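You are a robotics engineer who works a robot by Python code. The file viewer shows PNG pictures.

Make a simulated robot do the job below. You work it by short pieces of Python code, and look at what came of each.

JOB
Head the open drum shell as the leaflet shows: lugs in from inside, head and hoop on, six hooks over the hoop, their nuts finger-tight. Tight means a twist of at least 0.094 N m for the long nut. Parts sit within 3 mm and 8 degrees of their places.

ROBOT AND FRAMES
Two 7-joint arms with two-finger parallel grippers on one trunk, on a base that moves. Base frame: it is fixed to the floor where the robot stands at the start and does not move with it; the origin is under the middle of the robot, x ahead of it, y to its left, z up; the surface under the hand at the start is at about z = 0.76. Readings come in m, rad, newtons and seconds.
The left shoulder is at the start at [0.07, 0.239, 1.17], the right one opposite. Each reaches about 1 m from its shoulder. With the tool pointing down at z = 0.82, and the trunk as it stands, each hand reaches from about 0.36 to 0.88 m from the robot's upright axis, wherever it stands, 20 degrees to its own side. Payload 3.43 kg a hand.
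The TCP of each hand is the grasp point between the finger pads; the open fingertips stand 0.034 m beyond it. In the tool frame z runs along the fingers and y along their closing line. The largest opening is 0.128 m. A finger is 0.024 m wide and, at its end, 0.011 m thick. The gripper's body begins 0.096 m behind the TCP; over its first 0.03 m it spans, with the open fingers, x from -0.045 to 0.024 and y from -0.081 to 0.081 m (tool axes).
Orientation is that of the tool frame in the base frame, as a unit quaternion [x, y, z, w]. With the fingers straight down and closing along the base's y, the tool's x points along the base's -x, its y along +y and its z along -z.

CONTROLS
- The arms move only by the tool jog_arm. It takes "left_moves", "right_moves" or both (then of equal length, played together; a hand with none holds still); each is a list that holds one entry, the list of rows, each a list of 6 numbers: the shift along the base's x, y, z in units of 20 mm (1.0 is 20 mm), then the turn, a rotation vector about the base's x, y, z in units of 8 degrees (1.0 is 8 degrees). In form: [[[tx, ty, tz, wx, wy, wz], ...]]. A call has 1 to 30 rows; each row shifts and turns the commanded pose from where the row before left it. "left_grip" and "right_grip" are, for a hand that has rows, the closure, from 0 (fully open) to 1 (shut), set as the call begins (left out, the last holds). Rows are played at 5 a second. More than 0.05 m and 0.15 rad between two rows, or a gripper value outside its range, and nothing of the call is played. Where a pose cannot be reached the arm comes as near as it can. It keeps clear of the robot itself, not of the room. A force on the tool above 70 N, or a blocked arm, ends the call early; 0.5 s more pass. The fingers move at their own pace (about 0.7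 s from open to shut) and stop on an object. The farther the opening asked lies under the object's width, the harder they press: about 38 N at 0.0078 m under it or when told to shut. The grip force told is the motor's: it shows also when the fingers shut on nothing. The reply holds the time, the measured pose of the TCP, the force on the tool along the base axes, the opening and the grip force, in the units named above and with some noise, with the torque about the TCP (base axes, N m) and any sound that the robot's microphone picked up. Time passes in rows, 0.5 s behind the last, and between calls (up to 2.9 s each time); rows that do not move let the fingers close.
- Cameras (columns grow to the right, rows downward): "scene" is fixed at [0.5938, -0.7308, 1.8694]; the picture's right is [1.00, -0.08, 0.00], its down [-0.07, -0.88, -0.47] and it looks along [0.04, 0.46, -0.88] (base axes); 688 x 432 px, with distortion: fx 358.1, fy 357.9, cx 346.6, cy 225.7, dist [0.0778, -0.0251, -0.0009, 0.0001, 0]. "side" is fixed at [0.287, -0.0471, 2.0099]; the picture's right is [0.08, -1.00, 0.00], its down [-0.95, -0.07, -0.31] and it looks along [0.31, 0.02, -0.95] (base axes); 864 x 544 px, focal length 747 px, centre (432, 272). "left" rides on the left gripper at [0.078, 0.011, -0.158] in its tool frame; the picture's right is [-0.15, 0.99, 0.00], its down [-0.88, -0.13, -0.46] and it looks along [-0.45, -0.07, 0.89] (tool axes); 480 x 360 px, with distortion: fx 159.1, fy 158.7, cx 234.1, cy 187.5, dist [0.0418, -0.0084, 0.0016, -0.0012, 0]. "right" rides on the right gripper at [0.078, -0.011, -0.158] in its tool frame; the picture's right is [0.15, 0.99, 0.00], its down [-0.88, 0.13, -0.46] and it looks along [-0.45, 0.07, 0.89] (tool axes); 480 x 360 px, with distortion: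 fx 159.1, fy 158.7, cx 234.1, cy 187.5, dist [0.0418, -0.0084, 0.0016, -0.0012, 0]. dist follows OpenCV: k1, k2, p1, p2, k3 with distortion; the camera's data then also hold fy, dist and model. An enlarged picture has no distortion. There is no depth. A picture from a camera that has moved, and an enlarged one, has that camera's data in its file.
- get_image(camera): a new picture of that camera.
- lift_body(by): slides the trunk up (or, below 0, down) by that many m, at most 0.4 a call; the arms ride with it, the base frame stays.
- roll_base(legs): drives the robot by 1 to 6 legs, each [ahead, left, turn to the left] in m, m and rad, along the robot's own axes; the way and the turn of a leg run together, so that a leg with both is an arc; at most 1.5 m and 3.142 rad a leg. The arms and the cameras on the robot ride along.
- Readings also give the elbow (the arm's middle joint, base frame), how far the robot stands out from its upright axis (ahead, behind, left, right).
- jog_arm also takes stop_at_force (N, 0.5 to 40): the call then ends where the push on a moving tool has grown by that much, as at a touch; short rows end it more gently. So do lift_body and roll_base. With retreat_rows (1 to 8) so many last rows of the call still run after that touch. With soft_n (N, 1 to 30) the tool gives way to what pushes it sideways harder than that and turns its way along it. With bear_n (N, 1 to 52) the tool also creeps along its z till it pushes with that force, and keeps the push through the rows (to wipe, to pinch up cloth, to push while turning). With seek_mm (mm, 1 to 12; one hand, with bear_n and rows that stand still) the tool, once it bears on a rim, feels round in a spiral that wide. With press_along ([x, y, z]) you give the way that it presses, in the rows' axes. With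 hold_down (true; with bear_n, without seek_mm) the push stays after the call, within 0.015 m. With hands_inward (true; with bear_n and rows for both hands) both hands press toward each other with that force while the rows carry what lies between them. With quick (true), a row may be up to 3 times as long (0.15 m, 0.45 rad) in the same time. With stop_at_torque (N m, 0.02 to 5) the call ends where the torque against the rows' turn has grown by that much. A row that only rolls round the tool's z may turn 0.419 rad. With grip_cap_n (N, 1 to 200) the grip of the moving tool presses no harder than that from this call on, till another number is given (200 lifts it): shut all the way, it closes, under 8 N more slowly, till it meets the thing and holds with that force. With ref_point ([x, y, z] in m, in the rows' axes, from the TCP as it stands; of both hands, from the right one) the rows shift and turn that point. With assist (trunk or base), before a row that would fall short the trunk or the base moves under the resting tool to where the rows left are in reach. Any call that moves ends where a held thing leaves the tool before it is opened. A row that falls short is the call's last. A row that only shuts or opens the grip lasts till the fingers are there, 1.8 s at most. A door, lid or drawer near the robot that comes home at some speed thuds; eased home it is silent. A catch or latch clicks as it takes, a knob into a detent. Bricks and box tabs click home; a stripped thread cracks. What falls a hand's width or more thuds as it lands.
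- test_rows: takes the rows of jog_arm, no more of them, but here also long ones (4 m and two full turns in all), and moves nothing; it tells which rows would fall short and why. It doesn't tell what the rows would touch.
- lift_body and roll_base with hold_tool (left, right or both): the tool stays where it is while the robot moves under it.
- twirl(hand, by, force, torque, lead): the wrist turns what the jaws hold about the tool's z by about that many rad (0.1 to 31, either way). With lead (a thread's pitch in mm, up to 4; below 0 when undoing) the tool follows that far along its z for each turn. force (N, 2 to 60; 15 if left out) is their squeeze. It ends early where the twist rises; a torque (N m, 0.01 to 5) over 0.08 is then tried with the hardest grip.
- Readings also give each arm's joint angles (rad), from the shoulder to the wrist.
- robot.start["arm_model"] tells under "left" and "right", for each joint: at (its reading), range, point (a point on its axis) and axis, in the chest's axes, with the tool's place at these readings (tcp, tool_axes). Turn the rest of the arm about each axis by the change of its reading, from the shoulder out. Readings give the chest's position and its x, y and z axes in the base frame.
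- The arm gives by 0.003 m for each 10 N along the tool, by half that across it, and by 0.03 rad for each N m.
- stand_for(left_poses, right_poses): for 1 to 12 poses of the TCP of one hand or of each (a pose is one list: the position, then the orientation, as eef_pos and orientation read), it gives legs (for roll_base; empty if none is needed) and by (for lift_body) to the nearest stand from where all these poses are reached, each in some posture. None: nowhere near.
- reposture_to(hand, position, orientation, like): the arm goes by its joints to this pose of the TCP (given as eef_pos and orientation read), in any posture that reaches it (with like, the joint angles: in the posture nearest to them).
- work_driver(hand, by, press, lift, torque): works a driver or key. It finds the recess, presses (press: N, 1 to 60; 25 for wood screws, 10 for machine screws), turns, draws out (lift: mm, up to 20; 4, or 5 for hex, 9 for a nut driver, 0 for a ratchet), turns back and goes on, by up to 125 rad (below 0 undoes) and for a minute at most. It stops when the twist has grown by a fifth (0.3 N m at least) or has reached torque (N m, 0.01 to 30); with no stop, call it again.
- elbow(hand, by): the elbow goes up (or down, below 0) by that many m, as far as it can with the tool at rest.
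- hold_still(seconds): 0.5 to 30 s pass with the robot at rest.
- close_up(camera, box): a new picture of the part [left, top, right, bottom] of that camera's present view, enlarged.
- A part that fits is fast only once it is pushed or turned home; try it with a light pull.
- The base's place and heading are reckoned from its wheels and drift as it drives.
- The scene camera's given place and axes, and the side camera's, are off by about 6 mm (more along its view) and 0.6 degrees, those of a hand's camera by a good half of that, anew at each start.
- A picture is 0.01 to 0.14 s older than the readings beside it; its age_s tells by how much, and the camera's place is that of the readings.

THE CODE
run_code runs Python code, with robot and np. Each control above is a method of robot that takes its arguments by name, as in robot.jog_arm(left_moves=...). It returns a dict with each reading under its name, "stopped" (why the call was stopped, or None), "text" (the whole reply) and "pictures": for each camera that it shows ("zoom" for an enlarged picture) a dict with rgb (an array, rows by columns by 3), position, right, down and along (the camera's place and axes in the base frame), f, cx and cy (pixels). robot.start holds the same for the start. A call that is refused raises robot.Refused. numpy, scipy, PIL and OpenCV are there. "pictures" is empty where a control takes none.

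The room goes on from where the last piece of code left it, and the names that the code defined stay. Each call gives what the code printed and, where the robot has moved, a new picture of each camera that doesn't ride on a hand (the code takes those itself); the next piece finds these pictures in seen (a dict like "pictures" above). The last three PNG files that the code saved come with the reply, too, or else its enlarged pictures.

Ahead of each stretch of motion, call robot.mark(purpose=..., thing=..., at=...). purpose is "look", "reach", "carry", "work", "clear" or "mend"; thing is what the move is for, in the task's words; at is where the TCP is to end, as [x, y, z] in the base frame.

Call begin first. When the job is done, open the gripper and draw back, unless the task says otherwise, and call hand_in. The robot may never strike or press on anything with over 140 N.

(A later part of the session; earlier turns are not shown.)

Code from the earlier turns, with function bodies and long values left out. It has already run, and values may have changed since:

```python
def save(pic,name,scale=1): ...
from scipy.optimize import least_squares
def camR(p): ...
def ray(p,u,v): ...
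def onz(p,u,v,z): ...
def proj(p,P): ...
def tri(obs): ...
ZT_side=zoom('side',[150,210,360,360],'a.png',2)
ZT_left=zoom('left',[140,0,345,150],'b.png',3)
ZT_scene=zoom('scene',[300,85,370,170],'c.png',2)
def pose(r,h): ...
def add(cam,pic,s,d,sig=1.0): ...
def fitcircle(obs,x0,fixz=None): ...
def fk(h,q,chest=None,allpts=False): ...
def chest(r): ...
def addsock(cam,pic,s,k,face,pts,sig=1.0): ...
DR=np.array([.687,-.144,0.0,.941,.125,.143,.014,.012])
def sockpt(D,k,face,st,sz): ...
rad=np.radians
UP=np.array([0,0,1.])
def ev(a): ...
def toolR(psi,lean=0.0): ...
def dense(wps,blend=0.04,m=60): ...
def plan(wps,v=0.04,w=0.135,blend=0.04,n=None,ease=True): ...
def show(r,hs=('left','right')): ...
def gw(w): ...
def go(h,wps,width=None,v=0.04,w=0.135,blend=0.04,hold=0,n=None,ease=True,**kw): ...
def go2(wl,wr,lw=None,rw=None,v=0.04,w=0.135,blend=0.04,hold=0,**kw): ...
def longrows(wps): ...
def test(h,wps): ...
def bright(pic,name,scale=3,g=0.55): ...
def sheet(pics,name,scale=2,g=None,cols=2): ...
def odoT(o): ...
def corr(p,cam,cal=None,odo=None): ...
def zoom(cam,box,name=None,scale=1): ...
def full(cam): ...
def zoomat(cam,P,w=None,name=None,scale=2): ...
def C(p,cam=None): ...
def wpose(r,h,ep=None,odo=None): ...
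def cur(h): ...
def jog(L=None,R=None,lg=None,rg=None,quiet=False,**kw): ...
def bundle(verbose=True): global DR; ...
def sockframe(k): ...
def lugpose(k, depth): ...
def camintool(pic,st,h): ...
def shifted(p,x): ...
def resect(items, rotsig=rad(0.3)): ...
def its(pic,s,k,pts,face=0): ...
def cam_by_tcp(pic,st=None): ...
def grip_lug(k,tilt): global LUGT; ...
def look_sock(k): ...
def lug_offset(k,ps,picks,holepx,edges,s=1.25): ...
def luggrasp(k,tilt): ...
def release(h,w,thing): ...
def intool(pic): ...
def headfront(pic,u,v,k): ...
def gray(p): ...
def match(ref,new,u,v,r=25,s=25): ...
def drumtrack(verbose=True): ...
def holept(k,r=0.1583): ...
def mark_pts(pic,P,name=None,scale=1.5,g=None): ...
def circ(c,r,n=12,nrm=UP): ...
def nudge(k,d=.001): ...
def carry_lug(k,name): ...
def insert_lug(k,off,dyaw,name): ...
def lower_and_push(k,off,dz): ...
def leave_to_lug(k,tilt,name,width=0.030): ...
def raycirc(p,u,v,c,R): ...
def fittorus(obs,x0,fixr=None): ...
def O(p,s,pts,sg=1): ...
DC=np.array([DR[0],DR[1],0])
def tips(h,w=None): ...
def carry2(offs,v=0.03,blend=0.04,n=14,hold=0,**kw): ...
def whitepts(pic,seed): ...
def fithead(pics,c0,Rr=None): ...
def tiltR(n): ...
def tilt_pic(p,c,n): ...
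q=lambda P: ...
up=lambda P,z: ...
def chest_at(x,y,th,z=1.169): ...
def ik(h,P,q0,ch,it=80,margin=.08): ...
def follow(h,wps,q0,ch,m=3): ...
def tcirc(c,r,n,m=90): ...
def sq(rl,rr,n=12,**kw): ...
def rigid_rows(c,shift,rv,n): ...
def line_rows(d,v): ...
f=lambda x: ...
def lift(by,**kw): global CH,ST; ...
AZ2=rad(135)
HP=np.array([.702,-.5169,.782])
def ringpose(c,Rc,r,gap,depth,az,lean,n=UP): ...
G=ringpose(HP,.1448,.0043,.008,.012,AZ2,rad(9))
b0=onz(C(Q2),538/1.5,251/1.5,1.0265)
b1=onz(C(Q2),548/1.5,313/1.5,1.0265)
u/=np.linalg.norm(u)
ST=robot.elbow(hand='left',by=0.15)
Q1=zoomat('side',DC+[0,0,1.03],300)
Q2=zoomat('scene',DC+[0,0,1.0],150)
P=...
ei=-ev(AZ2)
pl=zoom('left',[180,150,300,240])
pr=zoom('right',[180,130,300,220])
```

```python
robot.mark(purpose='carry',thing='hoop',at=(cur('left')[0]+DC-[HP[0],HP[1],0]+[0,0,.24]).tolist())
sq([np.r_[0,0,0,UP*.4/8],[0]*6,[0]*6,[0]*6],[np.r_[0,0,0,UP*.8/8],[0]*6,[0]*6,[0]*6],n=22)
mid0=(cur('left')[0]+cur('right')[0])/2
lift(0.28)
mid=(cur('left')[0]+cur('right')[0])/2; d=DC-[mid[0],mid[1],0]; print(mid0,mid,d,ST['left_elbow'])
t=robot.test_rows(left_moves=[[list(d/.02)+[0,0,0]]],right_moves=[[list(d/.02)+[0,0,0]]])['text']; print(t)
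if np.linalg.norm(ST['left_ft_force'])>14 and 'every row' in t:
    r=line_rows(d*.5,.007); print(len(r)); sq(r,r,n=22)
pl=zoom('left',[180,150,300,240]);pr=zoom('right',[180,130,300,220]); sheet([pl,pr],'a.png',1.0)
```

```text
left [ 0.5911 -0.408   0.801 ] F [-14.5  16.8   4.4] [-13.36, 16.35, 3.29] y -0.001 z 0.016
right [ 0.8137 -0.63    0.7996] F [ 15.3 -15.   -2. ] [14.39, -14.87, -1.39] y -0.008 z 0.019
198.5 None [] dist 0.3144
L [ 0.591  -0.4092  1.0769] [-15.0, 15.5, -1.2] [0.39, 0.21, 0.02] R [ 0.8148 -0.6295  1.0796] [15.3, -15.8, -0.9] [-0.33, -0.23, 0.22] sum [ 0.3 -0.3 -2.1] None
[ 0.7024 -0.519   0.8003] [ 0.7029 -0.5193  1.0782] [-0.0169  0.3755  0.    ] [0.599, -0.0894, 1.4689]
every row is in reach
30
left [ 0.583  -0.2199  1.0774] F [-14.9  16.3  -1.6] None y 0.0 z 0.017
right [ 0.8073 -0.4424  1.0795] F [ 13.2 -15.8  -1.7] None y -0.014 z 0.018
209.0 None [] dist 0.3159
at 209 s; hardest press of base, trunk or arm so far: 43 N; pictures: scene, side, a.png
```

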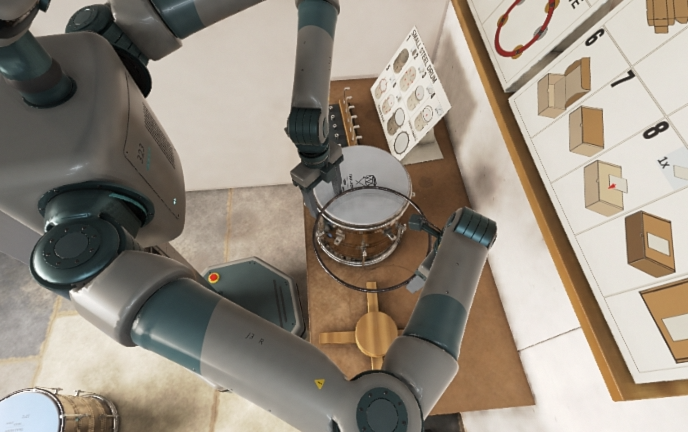

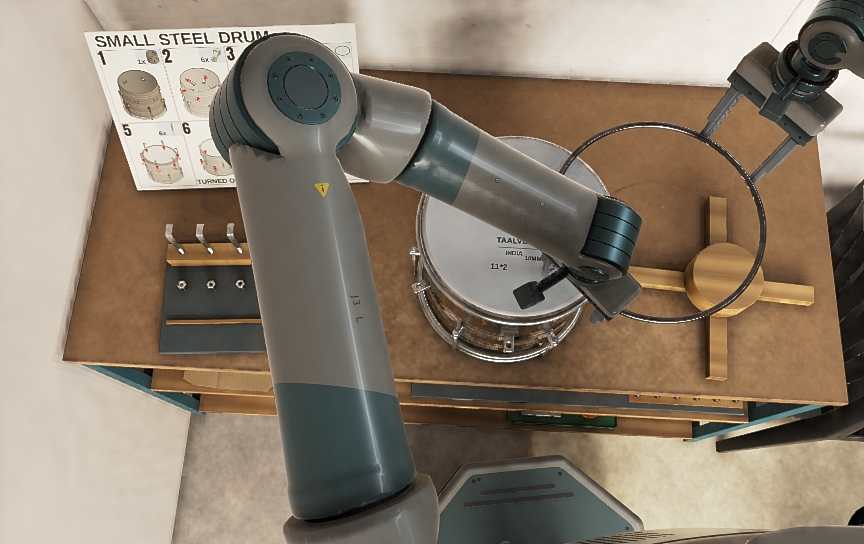

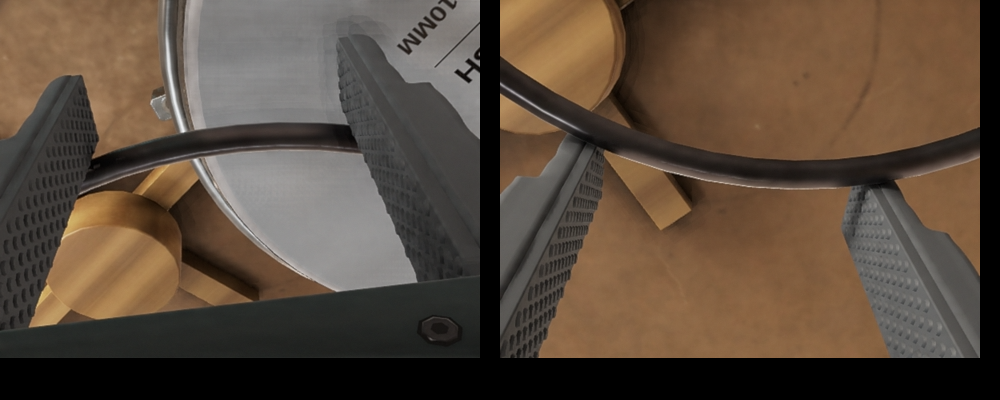

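```python
mid=(cur('left')[0]+cur('right')[0])/2; d=DC+[0,-.0008,0]-[mid[0],mid[1],0]
r=line_rows(d,.0072); print(len(r)); sq(r,r,n=22); print(ST['left_elbow'],ST['right_elbow'])
Q1=zoomat('side',DC+[0,0,1.05],330); Q2=zoomat('scene',DC+[0,0,1.04],160)
P=circ(DC+[0,0,1.06],.1448,60)
mark_pts(Q1,P,'a.png',1.5); mark_pts(Q2,P,'b.png',1.7)
```

```text
29
left [ 0.5721 -0.0304  1.0791] F [-14.6  15.9  -2.2] None y -0.001 z 0.018
right [ 0.7957 -0.2527  1.0785] F [ 13.6 -15.6  -2.2] None y -0.015 z 0.02
215.2 None [] dist 0.3153
[0.4679, 0.27, 1.4798] [0.6826, -0.5831, 1.3524]
at 215 s; hardest press of base, trunk or arm so far: 43 N; pictures: scene, side, a.png, b.png
```

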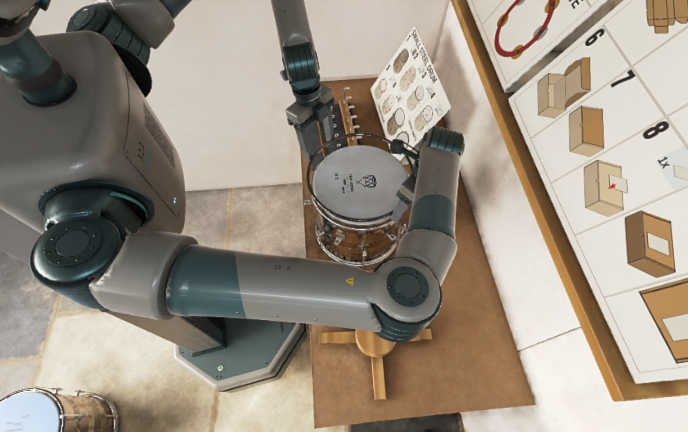

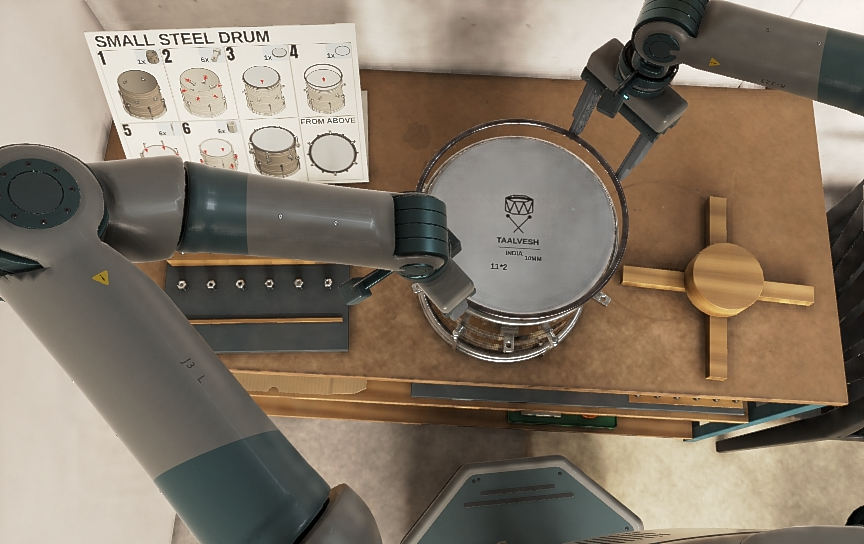

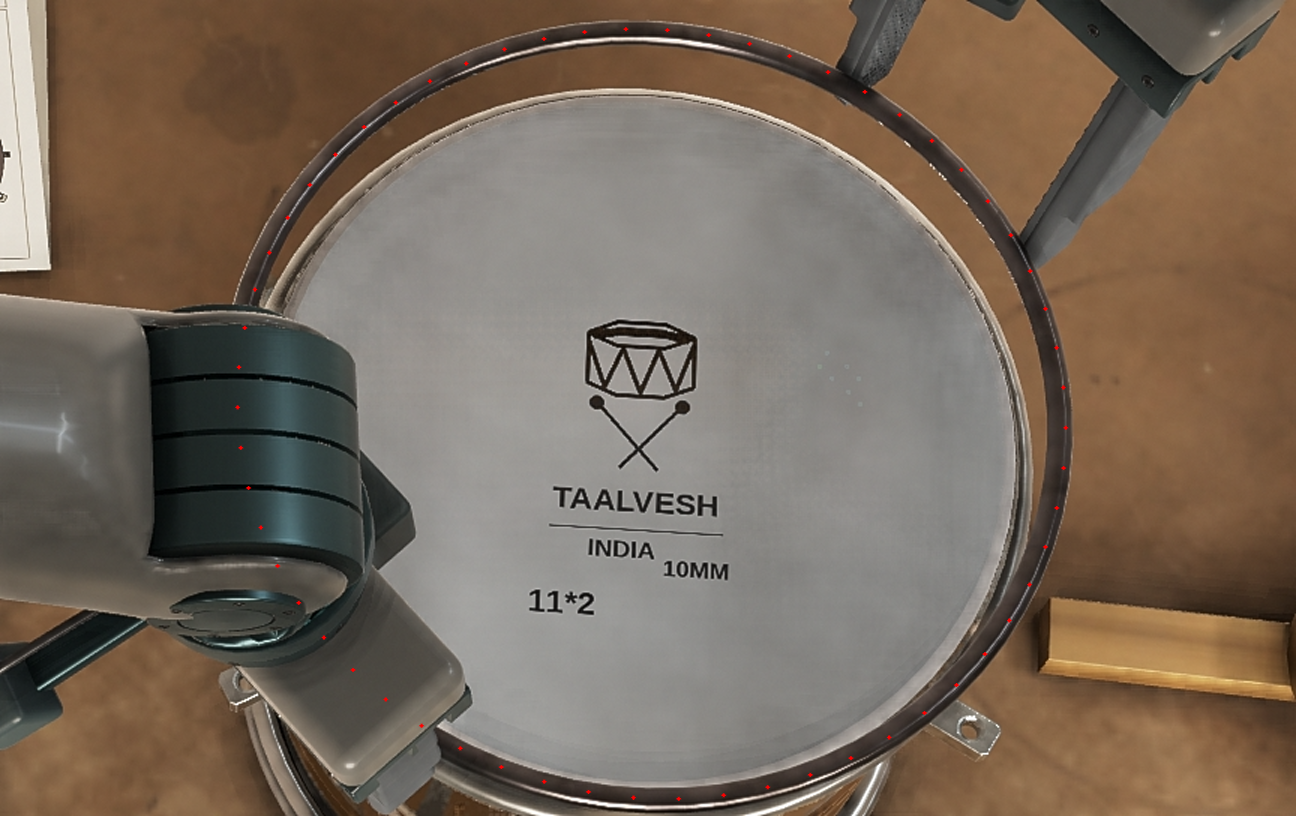

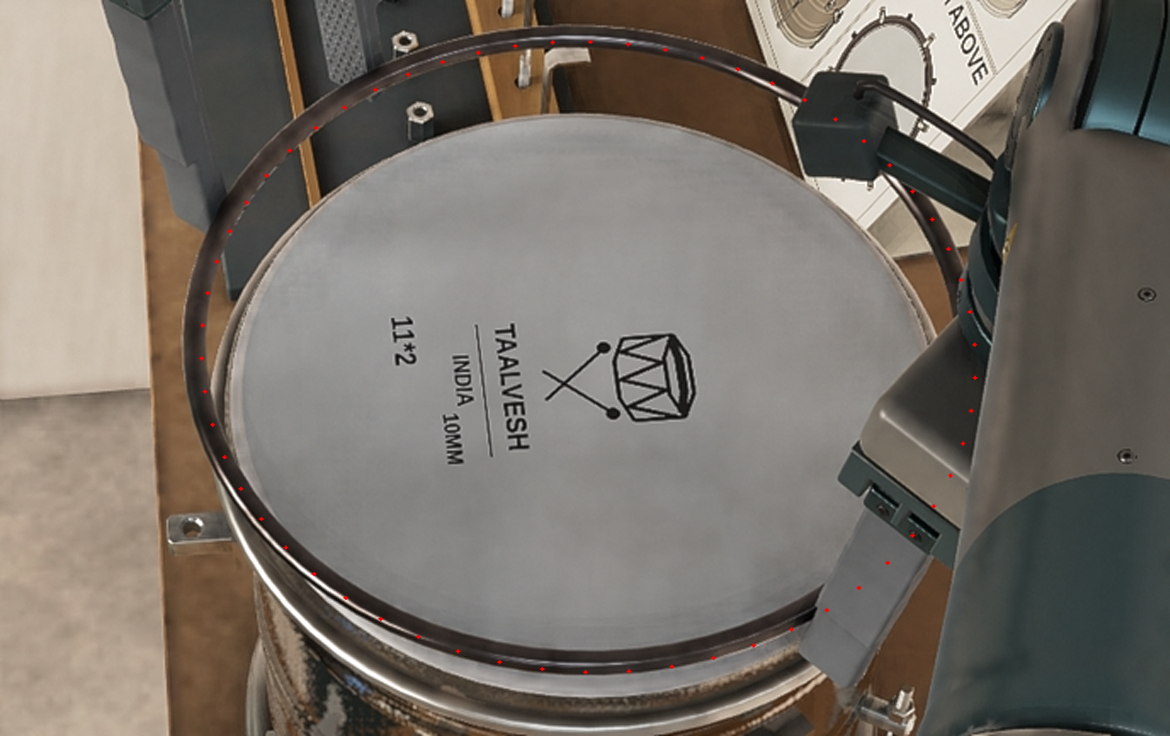

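```python
def fithoop(ob,z0):
    def f(x):
        n=np.array([x[3],x[4],1.]); return [raycirc(tilt_pic(p,x[:3],n),u,v,x[:3],x[5])-s*x[6] for p,u,v,s in ob]+[(x[5]-.1448)*.3,x[3]*.02,x[4]*.02]
    s=least_squares(f,[DC[0],DC[1],z0,1e-3,1e-3,.1448,.0045],x_scale=1e-3,diff_step=1e-4); print('c-DC mm',(s.x[:2]-DC[:2])*1000,'z',s.x[2],'tilt',np.degrees(s.x[3:5]),s.x[5:],(s.fun*1000).round(1)); return s.x
x=fithoop(O(Q1,1.5,[(630,20),(1073,430),(680,812),(233,300)])+O(Q1,1.5,[(630,45),(1047,430),(680,787),(258,303)],-1)+O(Q2,1.7,[(580,24),(183,335),(590,674)])+O(Q2,1.7,[(580,49),(207,335),(590,649)],-1),1.06)
for a,b in(((597,402),(604,348)),((683,407),(613,414))): print(tri([(C(Q1),a[0]/1.5,a[1]/1.5),(C(Q2),b[0]/1.7,b[1]/1.7)]))
```

```text
c-DC mm [-1.9071  2.5274] z 1.062115091424043 tilt [0.5894 0.4687] [0.1446 0.0044] [ 0.2 -0.2 -0.5 -0.1  0.1 -0.1  0.1 -0.   0.3  0.3 -0.  -0.5  0.3  0.2 -0.   0.2  0.2]
(array([ 0.6953, -0.1275,  1.0289]), [0.0003, 0.0003])
(array([ 0.6957, -0.1586,  1.0289]), [0.0004, 0.0004])
at 215 s; hardest press of base, trunk or arm so far: 43 N; pictures: none, as the robot has not moved
```

```python
r=line_rows(np.array([.0019,-.0021,-.028]),.006); r[:,:2]=0; r[:3,0]=.0019/.02/3; r[:3,1]=-.0021/.02/3
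sq(r,r,n=20)
Q1=zoomat('side',DC+[0,0,1.03],330); Q2=zoomat('scene',DC+[0,0,1.02],160)
P=circ(DC+[0,0,1.034],.1446,60)
mark_pts(Q1,P,'a.png',1.2); mark_pts(Q2,P,'b.png',1.4)
```

```text
left [ 0.5757 -0.0329  1.0508] F [-13.6  15.4  -1.7] None y -0.002 z 0.019
right [ 0.7991 -0.255   1.0521] F [ 13.1 -14.   -2. ] None y -0.016 z 0.019
217.1 None [] dist 0.315
at 217 s; hardest press of base, trunk or arm so far: 43 N; pictures: scene, side, a.png, b.png
```

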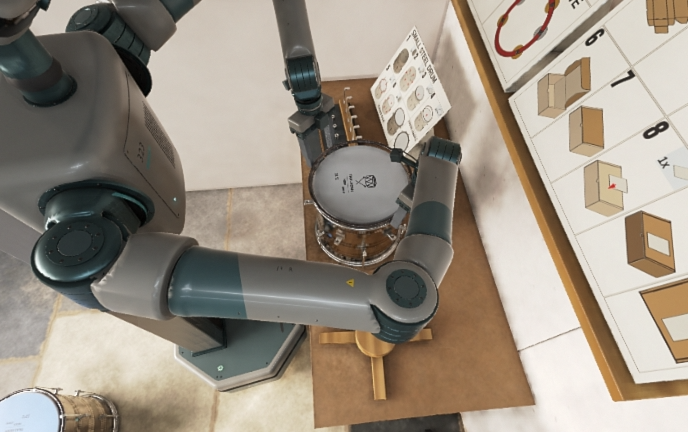

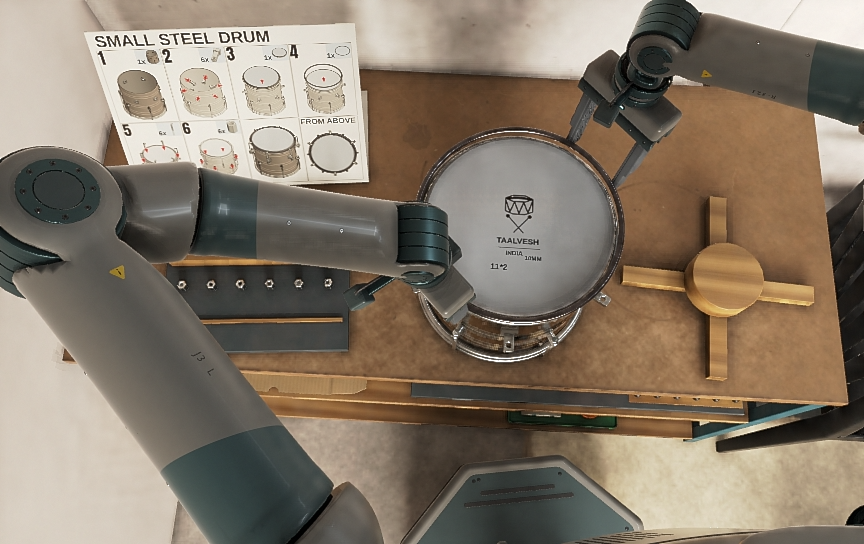

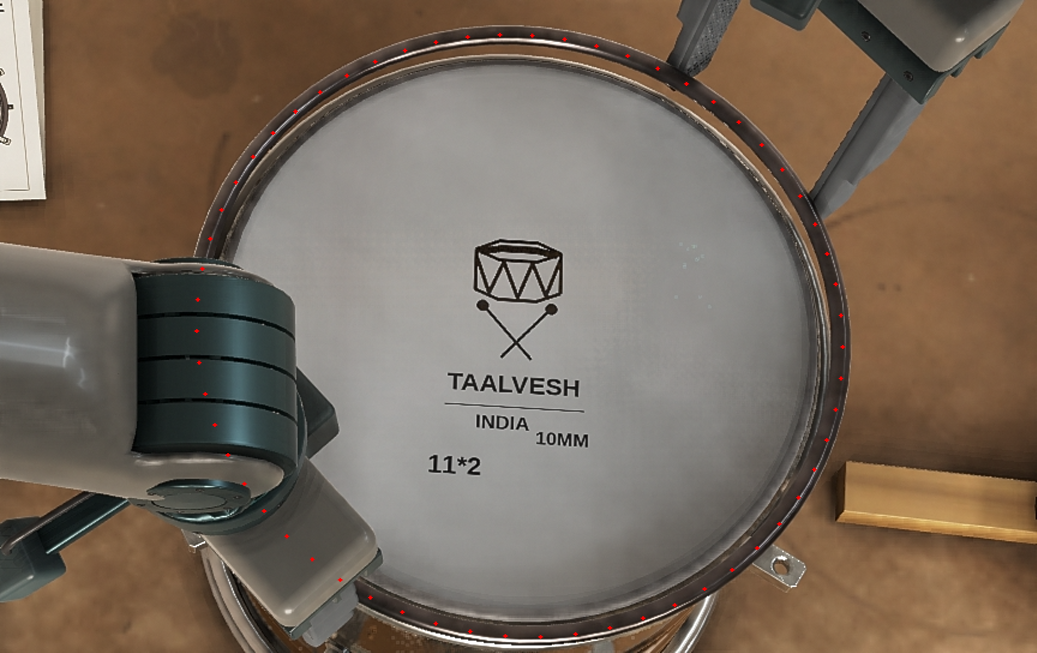

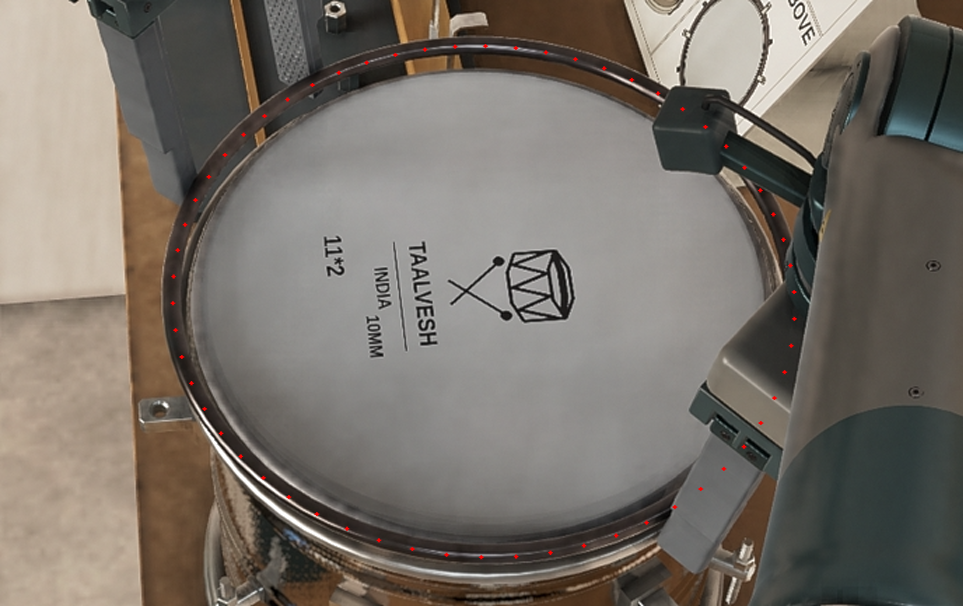

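```python
lift(-0.019,stop_at_force=3)
ST=robot.hold_still(seconds=0.5); print(ST['left_mean force'],ST['right_mean force'],ST['left_elbow'])
Q1=zoomat('side',DC+[0,0,1.03],330); Q2=zoomat('scene',DC+[0,0,1.02],160)
P=circ(DC+[0,0,1.022],.1446,60)
sheet([mark_pts(Q1,P,scale=1.0),mark_pts(Q2,P,scale=1.25)],'a.png',1)
HK=zoomat('scene',[.69,.33,.84],50,'b.png',2)
```

```text
L [ 0.5742 -0.0339  1.0476] [-3.2, 2.6, -2.4] [0.14, 0.06, -0.15] R [ 0.7985 -0.2559  1.0491] [3.3, -2.5, -2.2] [-0.14, -0.08, -0.09] sum [ 0.1  0.1 -4.6] the force on the tool changed by as much as was asked; the commanded pose is now the measured one
[-2.49, 1.93, -2.51] [2.35, -2.29, -2.45] [0.4735, 0.2681, 1.4543]
at 219 s; hardest press of base, trunk or arm so far: 43 N; pictures: scene, side, a.png, b.png
```

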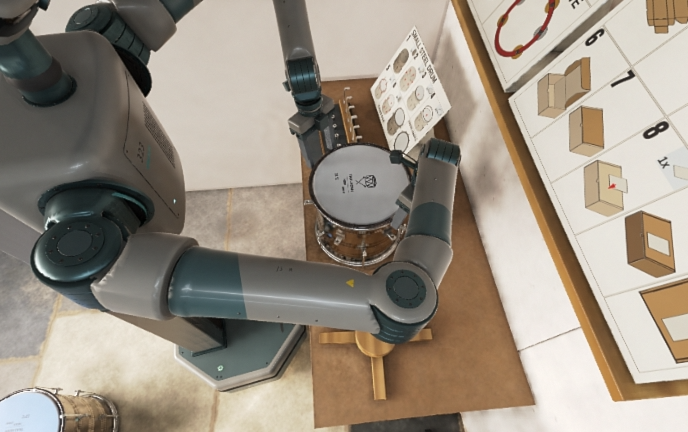

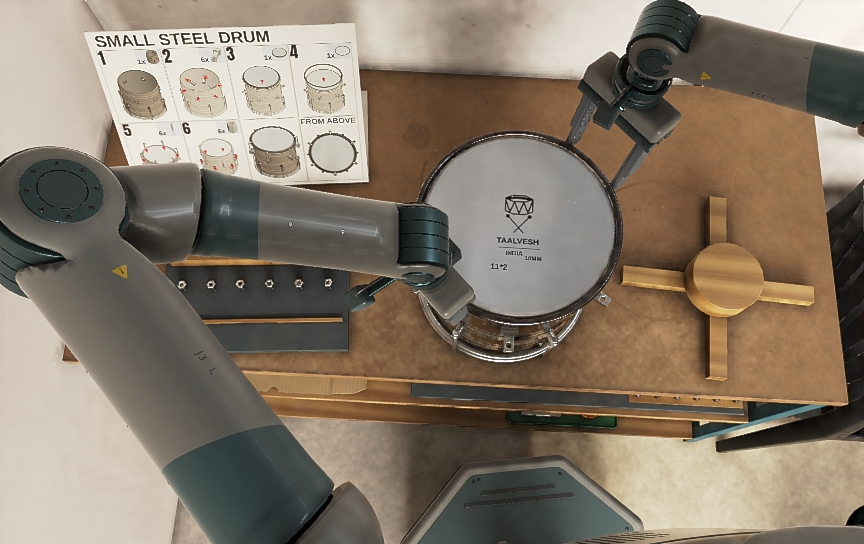

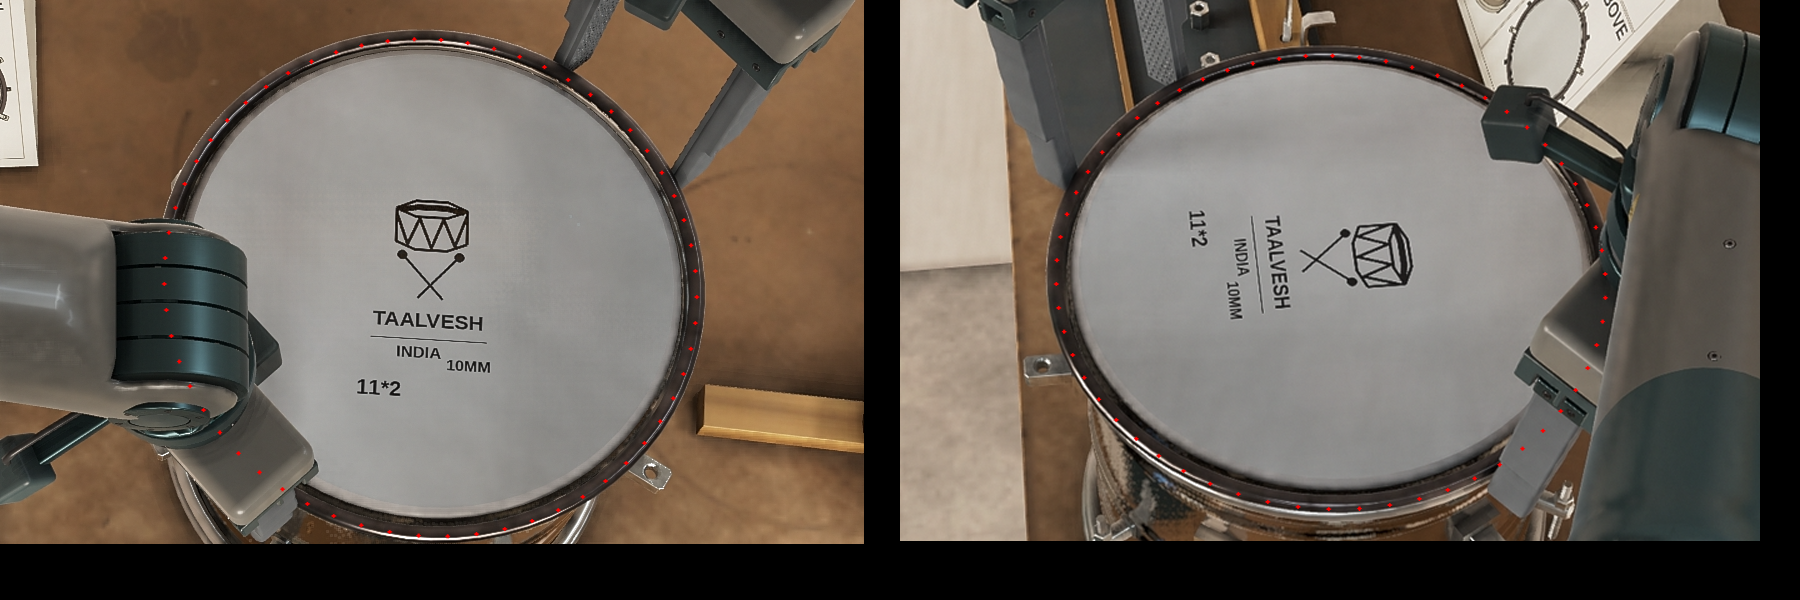

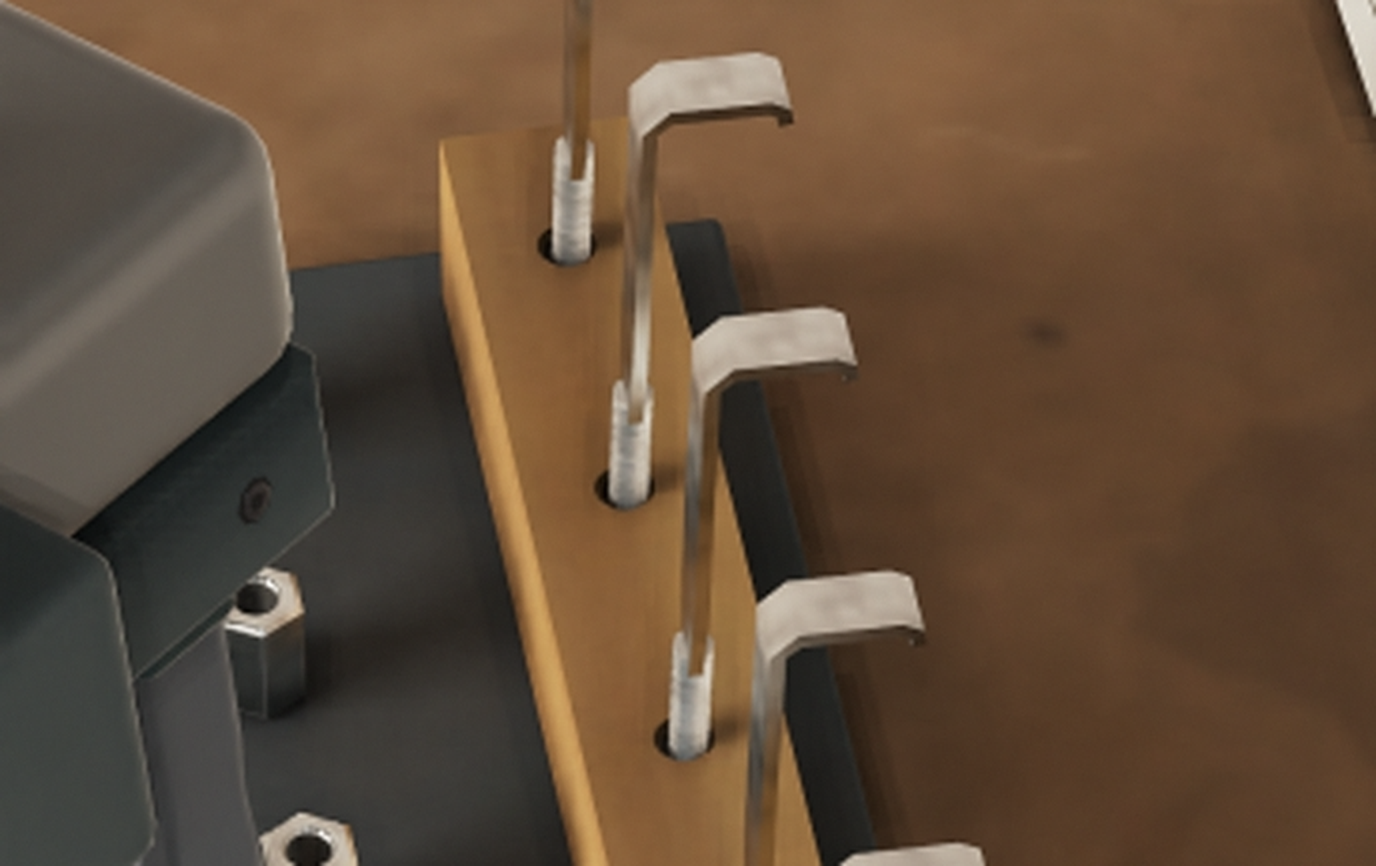

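```python
r=np.r_[np.tile([0,0,-.0012/.02,0,0,0],(5,1)),np.zeros((2,6))]
jog(r,r,quiet=True); print(cur('left')[0],cur('right')[0],ST['left_mean force'],ST['right_mean force'])
Q1=zoomat('side',DC+[0,0,1.03],330); Q2=zoomat('scene',DC+[0,0,1.02],160)
sheet([mark_pts(Q1,P,scale=1.0),mark_pts(Q2,P,scale=1.25)],'a.png',1)
```

```text
[ 0.5733 -0.0332  1.0421] [ 0.7998 -0.2543  1.0439] [-1.6, 1.88, 0.97] [1.82, -2.84, 1.0]
at 220 s; hardest press of base, trunk or arm so far: 43 N; pictures: scene, side, a.png
```

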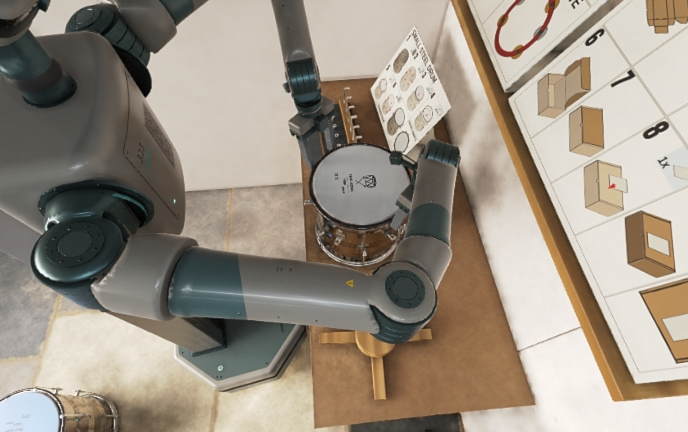

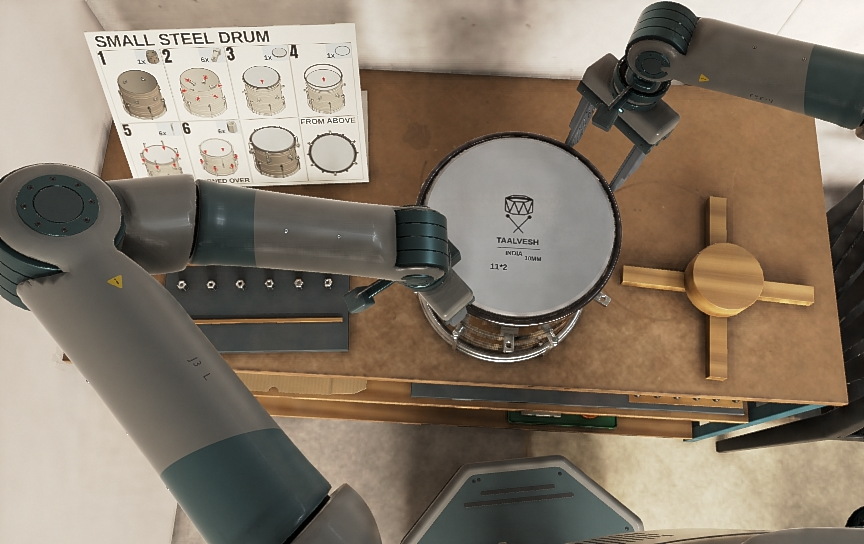

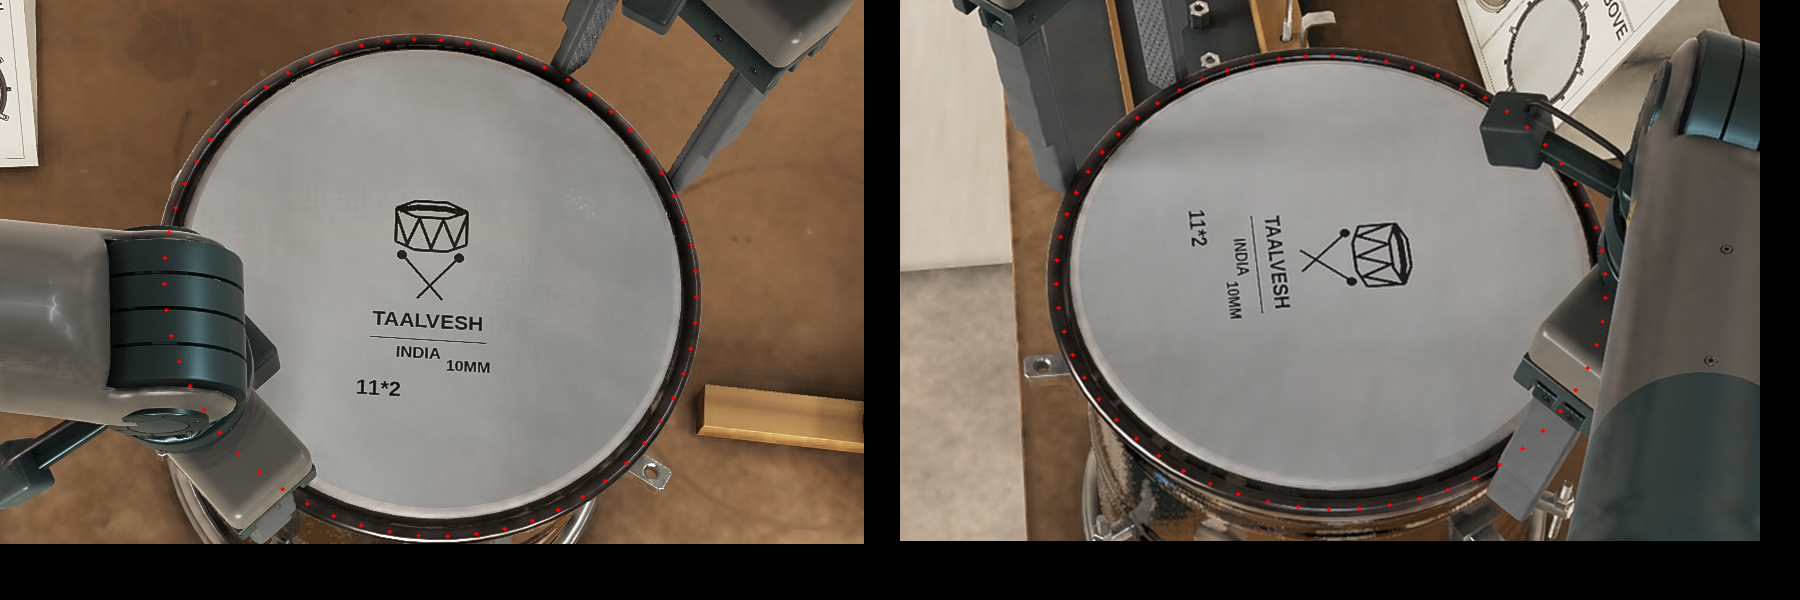

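```python
cT=C(ZT_side,'side');cL=C(ZT_left,'left');cTs=C(ZT_scene,'scene');cK=C(HK)
print(tri([(cT,546/2,300/2),(cK,625/2,490/2)]),tri([(cT,757/2,298/2),(cK,684/2,738/2)]))
RH=[onz(cT,u/2,v/2,.8015) for u,v in[(335,303),(546,300),(757,298),(968,295),(1179,292),(1389,290)]]; print(np.array(RH))
END=[tri([(cT,a[0]/2,a[1]/2),(cL,b[0]/3,b[1]/3)]) for a,b in zip([(466,100),(688,97),(911,94),(1133,91),(1354,88)],[(1128,793),(919,846),(717,897),(524,947),(338,995)])]
PSI=np.arctan2(*(np.cross(RH[0]-RH[5],UP))[1::-1]); print(np.degrees(PSI)); ea=ev(PSI); et=np.cross(UP,ea)
for i,(E,e) in enumerate(END): print(i+1,(E-RH[i+1])@ea,(E-RH[i+1])@et,E[2],e)
def onplane(c,u,v,P,n):
    o,d=ray(c,u,v); return o+d*((P-o)@n)/(d@n)
for nm,u,v,off in[('rod base',690,758,-.003),('rod top',695,674,-.003),('strip low',698,640,-.005),('bend out',701,394,-.005),('bend in',719,392,-.005),('top start',733,371,-.005),('top end',838,362,-.005),('tip',857,366,-.005),('tip low',850,380,-.005),('under',790,375,-.005)]:
    Q=onplane(cK,u/2,v/2,RH[2]+et*off,et); print(nm,round((Q-RH[2])@ea,4),round(Q[2],4))
def hookR(k): return toolR(DR[2]+k*np.pi/3+np.pi)
pk=(RH[3]+[0,0,.09],toolR(PSI))
for k,psi in[(3,0),(2,-60),(1,-120),(0,-180),(0,180),(4,60),(5,120),(5,-240)]:
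    H=holept(k,.164); H[2]=1.045
    wp=[pk,(pk[0]+[0,0,.27],toolR(rad(psi/3))),(H+[0,0,.11],toolR(rad(psi*2/3))),(H+[0,0,.11],toolR(rad(psi))),(H,toolR(rad(psi)))]
    r=robot.test_rows(left_moves=[longrows([cur('left')]+wp)],right_moves=[longrows([cur('right')]+[(np.array([.6,-.62,1.12]),cur('right')[1])]*5)]); print(k,psi,r['text'][:150])
```

```text
(array([0.6835, 0.3592, 0.8013]), [0.0001, 0.0001]) (array([0.688 , 0.3095, 0.8016]), [0.0, 0.0])
[[0.6789 0.4088 0.8015]
 [0.6836 0.3592 0.8015]
 [0.688  0.3095 0.8015]
 [0.6927 0.2599 0.8015]
 [0.6974 0.2102 0.8015]
 [0.7018 0.1606 0.8015]]
5.255810429424437
1 0.023016832664438623 0.00019328118923006416 0.8721102504466666 [0.0, 0.0]
2 0.023003999907239284 -0.0001632997581679488 0.8727149202176996 [0.0, 0.0]
3 0.022713699219599683 -0.0005982728750934689 0.8733264933503706 [0.0, 0.0]
4 0.022863442879020344 -0.0005816187823303743 0.8728368904427605 [0.0, 0.0]
5 0.023103982112069696 -0.0007181174345048503 0.8728710049523286 [0.0, 0.0]
rod base 0.0004 0.8006
rod top 0.001 0.8169
strip low 0.0009 0.8254
bend out 0.0008 0.8712
bend in 0.0034 0.8712
top start 0.0053 0.8747
top end 0.0199 0.874
tip 0.0226 0.8729
tip low 0.0217 0.8705
under 0.0132 0.8727
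3 0 every row is in reach
2 -60 every row is in reach
1 -120 every row is in reach
0 -180 every row is in reach
0 180 left hand would fall short: row 4, 5 (row 4: joint 3, 7 at its end (1 is at the shoulder); short by 0.002 m and 0.611 rad; another posture of the arm 
4 60 every row is in reach
5 120 every row is in reach
5 -240 left hand would fall short: row 5 (row 5: joint 7 at its end (1 is at the shoulder); short by 0.099 m and 0.017 rad; the last pose is in reach with th
at 220 s; hardest press of base, trunk or arm so far: 43 N; pictures: scene, side
```

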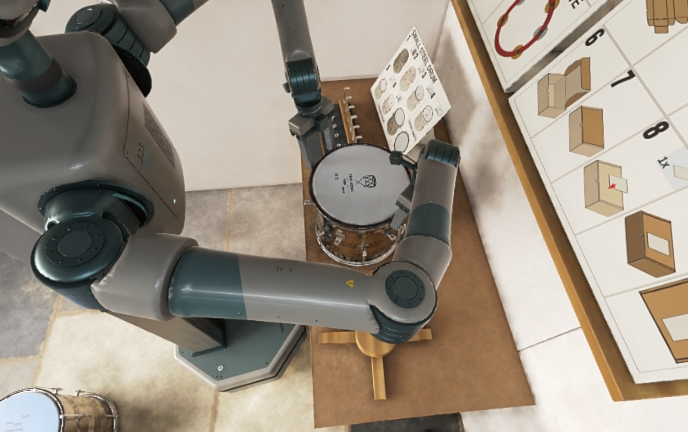

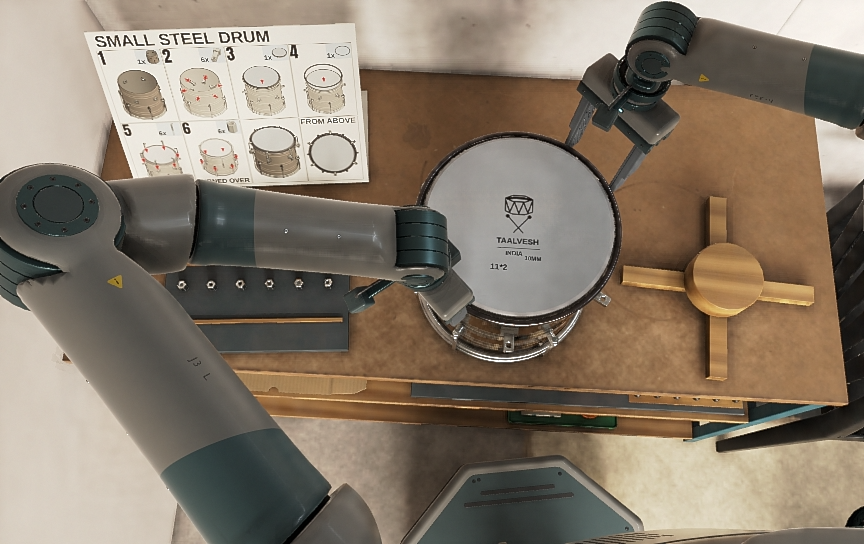

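```python
eo=ev(AZ2); pL,RL=cur('left'); pR,RR=cur('right')
robot.mark(purpose='clear',thing='hoop',at=(pL+eo*.025).tolist())
go2([(pL+eo*.012,RL),(pL+eo*.03+[0,0,.005],RL)],[(pR-eo*.012,RR),(pR-eo*.03+[0,0,.005],RR)],v=.012,quiet=True)
def hookgrasp(i):
    p=RH[i]+ea*(.002-.0065); p[2]=.889; return p,toolR(PSI)
gp,gR=hookgrasp(5)
robot.mark(purpose='reach',thing='first hook',at=gp.tolist())
go2([(np.array([.58,.08,1.03]),toolR(rad(-15),rad(3)),.06),(gp+[0,0,.07],gR,.03),(gp+[0,0,.03],gR)],[(np.array([.80,-.42,1.07]),toolR(rad(-45),rad(-5)),.1),(np.array([.52,-.68,1.05]),toolR(rad(-30)))],lw=.028)
print(cur('left')[0]-gp,ST['left_elbow'])
def hookpts(base,psi,ztop,up=UP):
    a=ev(psi); t=np.cross(UP,a); top=np.array([base[0],base[1],ztop])
    return np.array([top+a*x+t*y+UP*z for x,z in((.001,-.0035),(.0053,0),(.02,0),(.0228,-.002)) for y in(-.005,.005)])
h=zoom('left',[195,135,275,195]); mark_pts(h,np.r_[hookpts(RH[5],PSI,.8745),tips('left')],'a.png',1.5)
Q1=zoomat('side',DC+[0,0,1.03],330,'b.png',1.3); Q2=zoomat('scene',DC+[0,0,1.0],160,'c.png',1.6)
```

```text
left [0.6979 0.1583 0.9217] F [0.3, -0.4, 0.4] T [0.01, -0.02, 0.02] w 0.028 0.0 q [ 1.54  0.77 -2.16  1.56  1.55 -0.96  0.72]
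right [ 0.5211 -0.6827  1.0508] F [0.3, -0.3, 0.2] T [0.0, -0.02, -0.01] w 0.0803 0.1 q [ 1.28  1.7  -1.67  2.47 -1.85  1.31 -1.64]
t 226.5 stop None ["left joints allow a turn about the tool's z of: [3.665, -2.269]", "right joints allow a turn about the tool's z of: [4.538, -1.396]", 'hardest press of base, trunk or arm so far: 43 N']
[-0.0007 -0.0016  0.0327] [0.4508, 0.2961, 1.3541]
at 227 s; hardest press of base, trunk or arm so far: 43 N; pictures: scene, side, a.png, b.png, c.png
```

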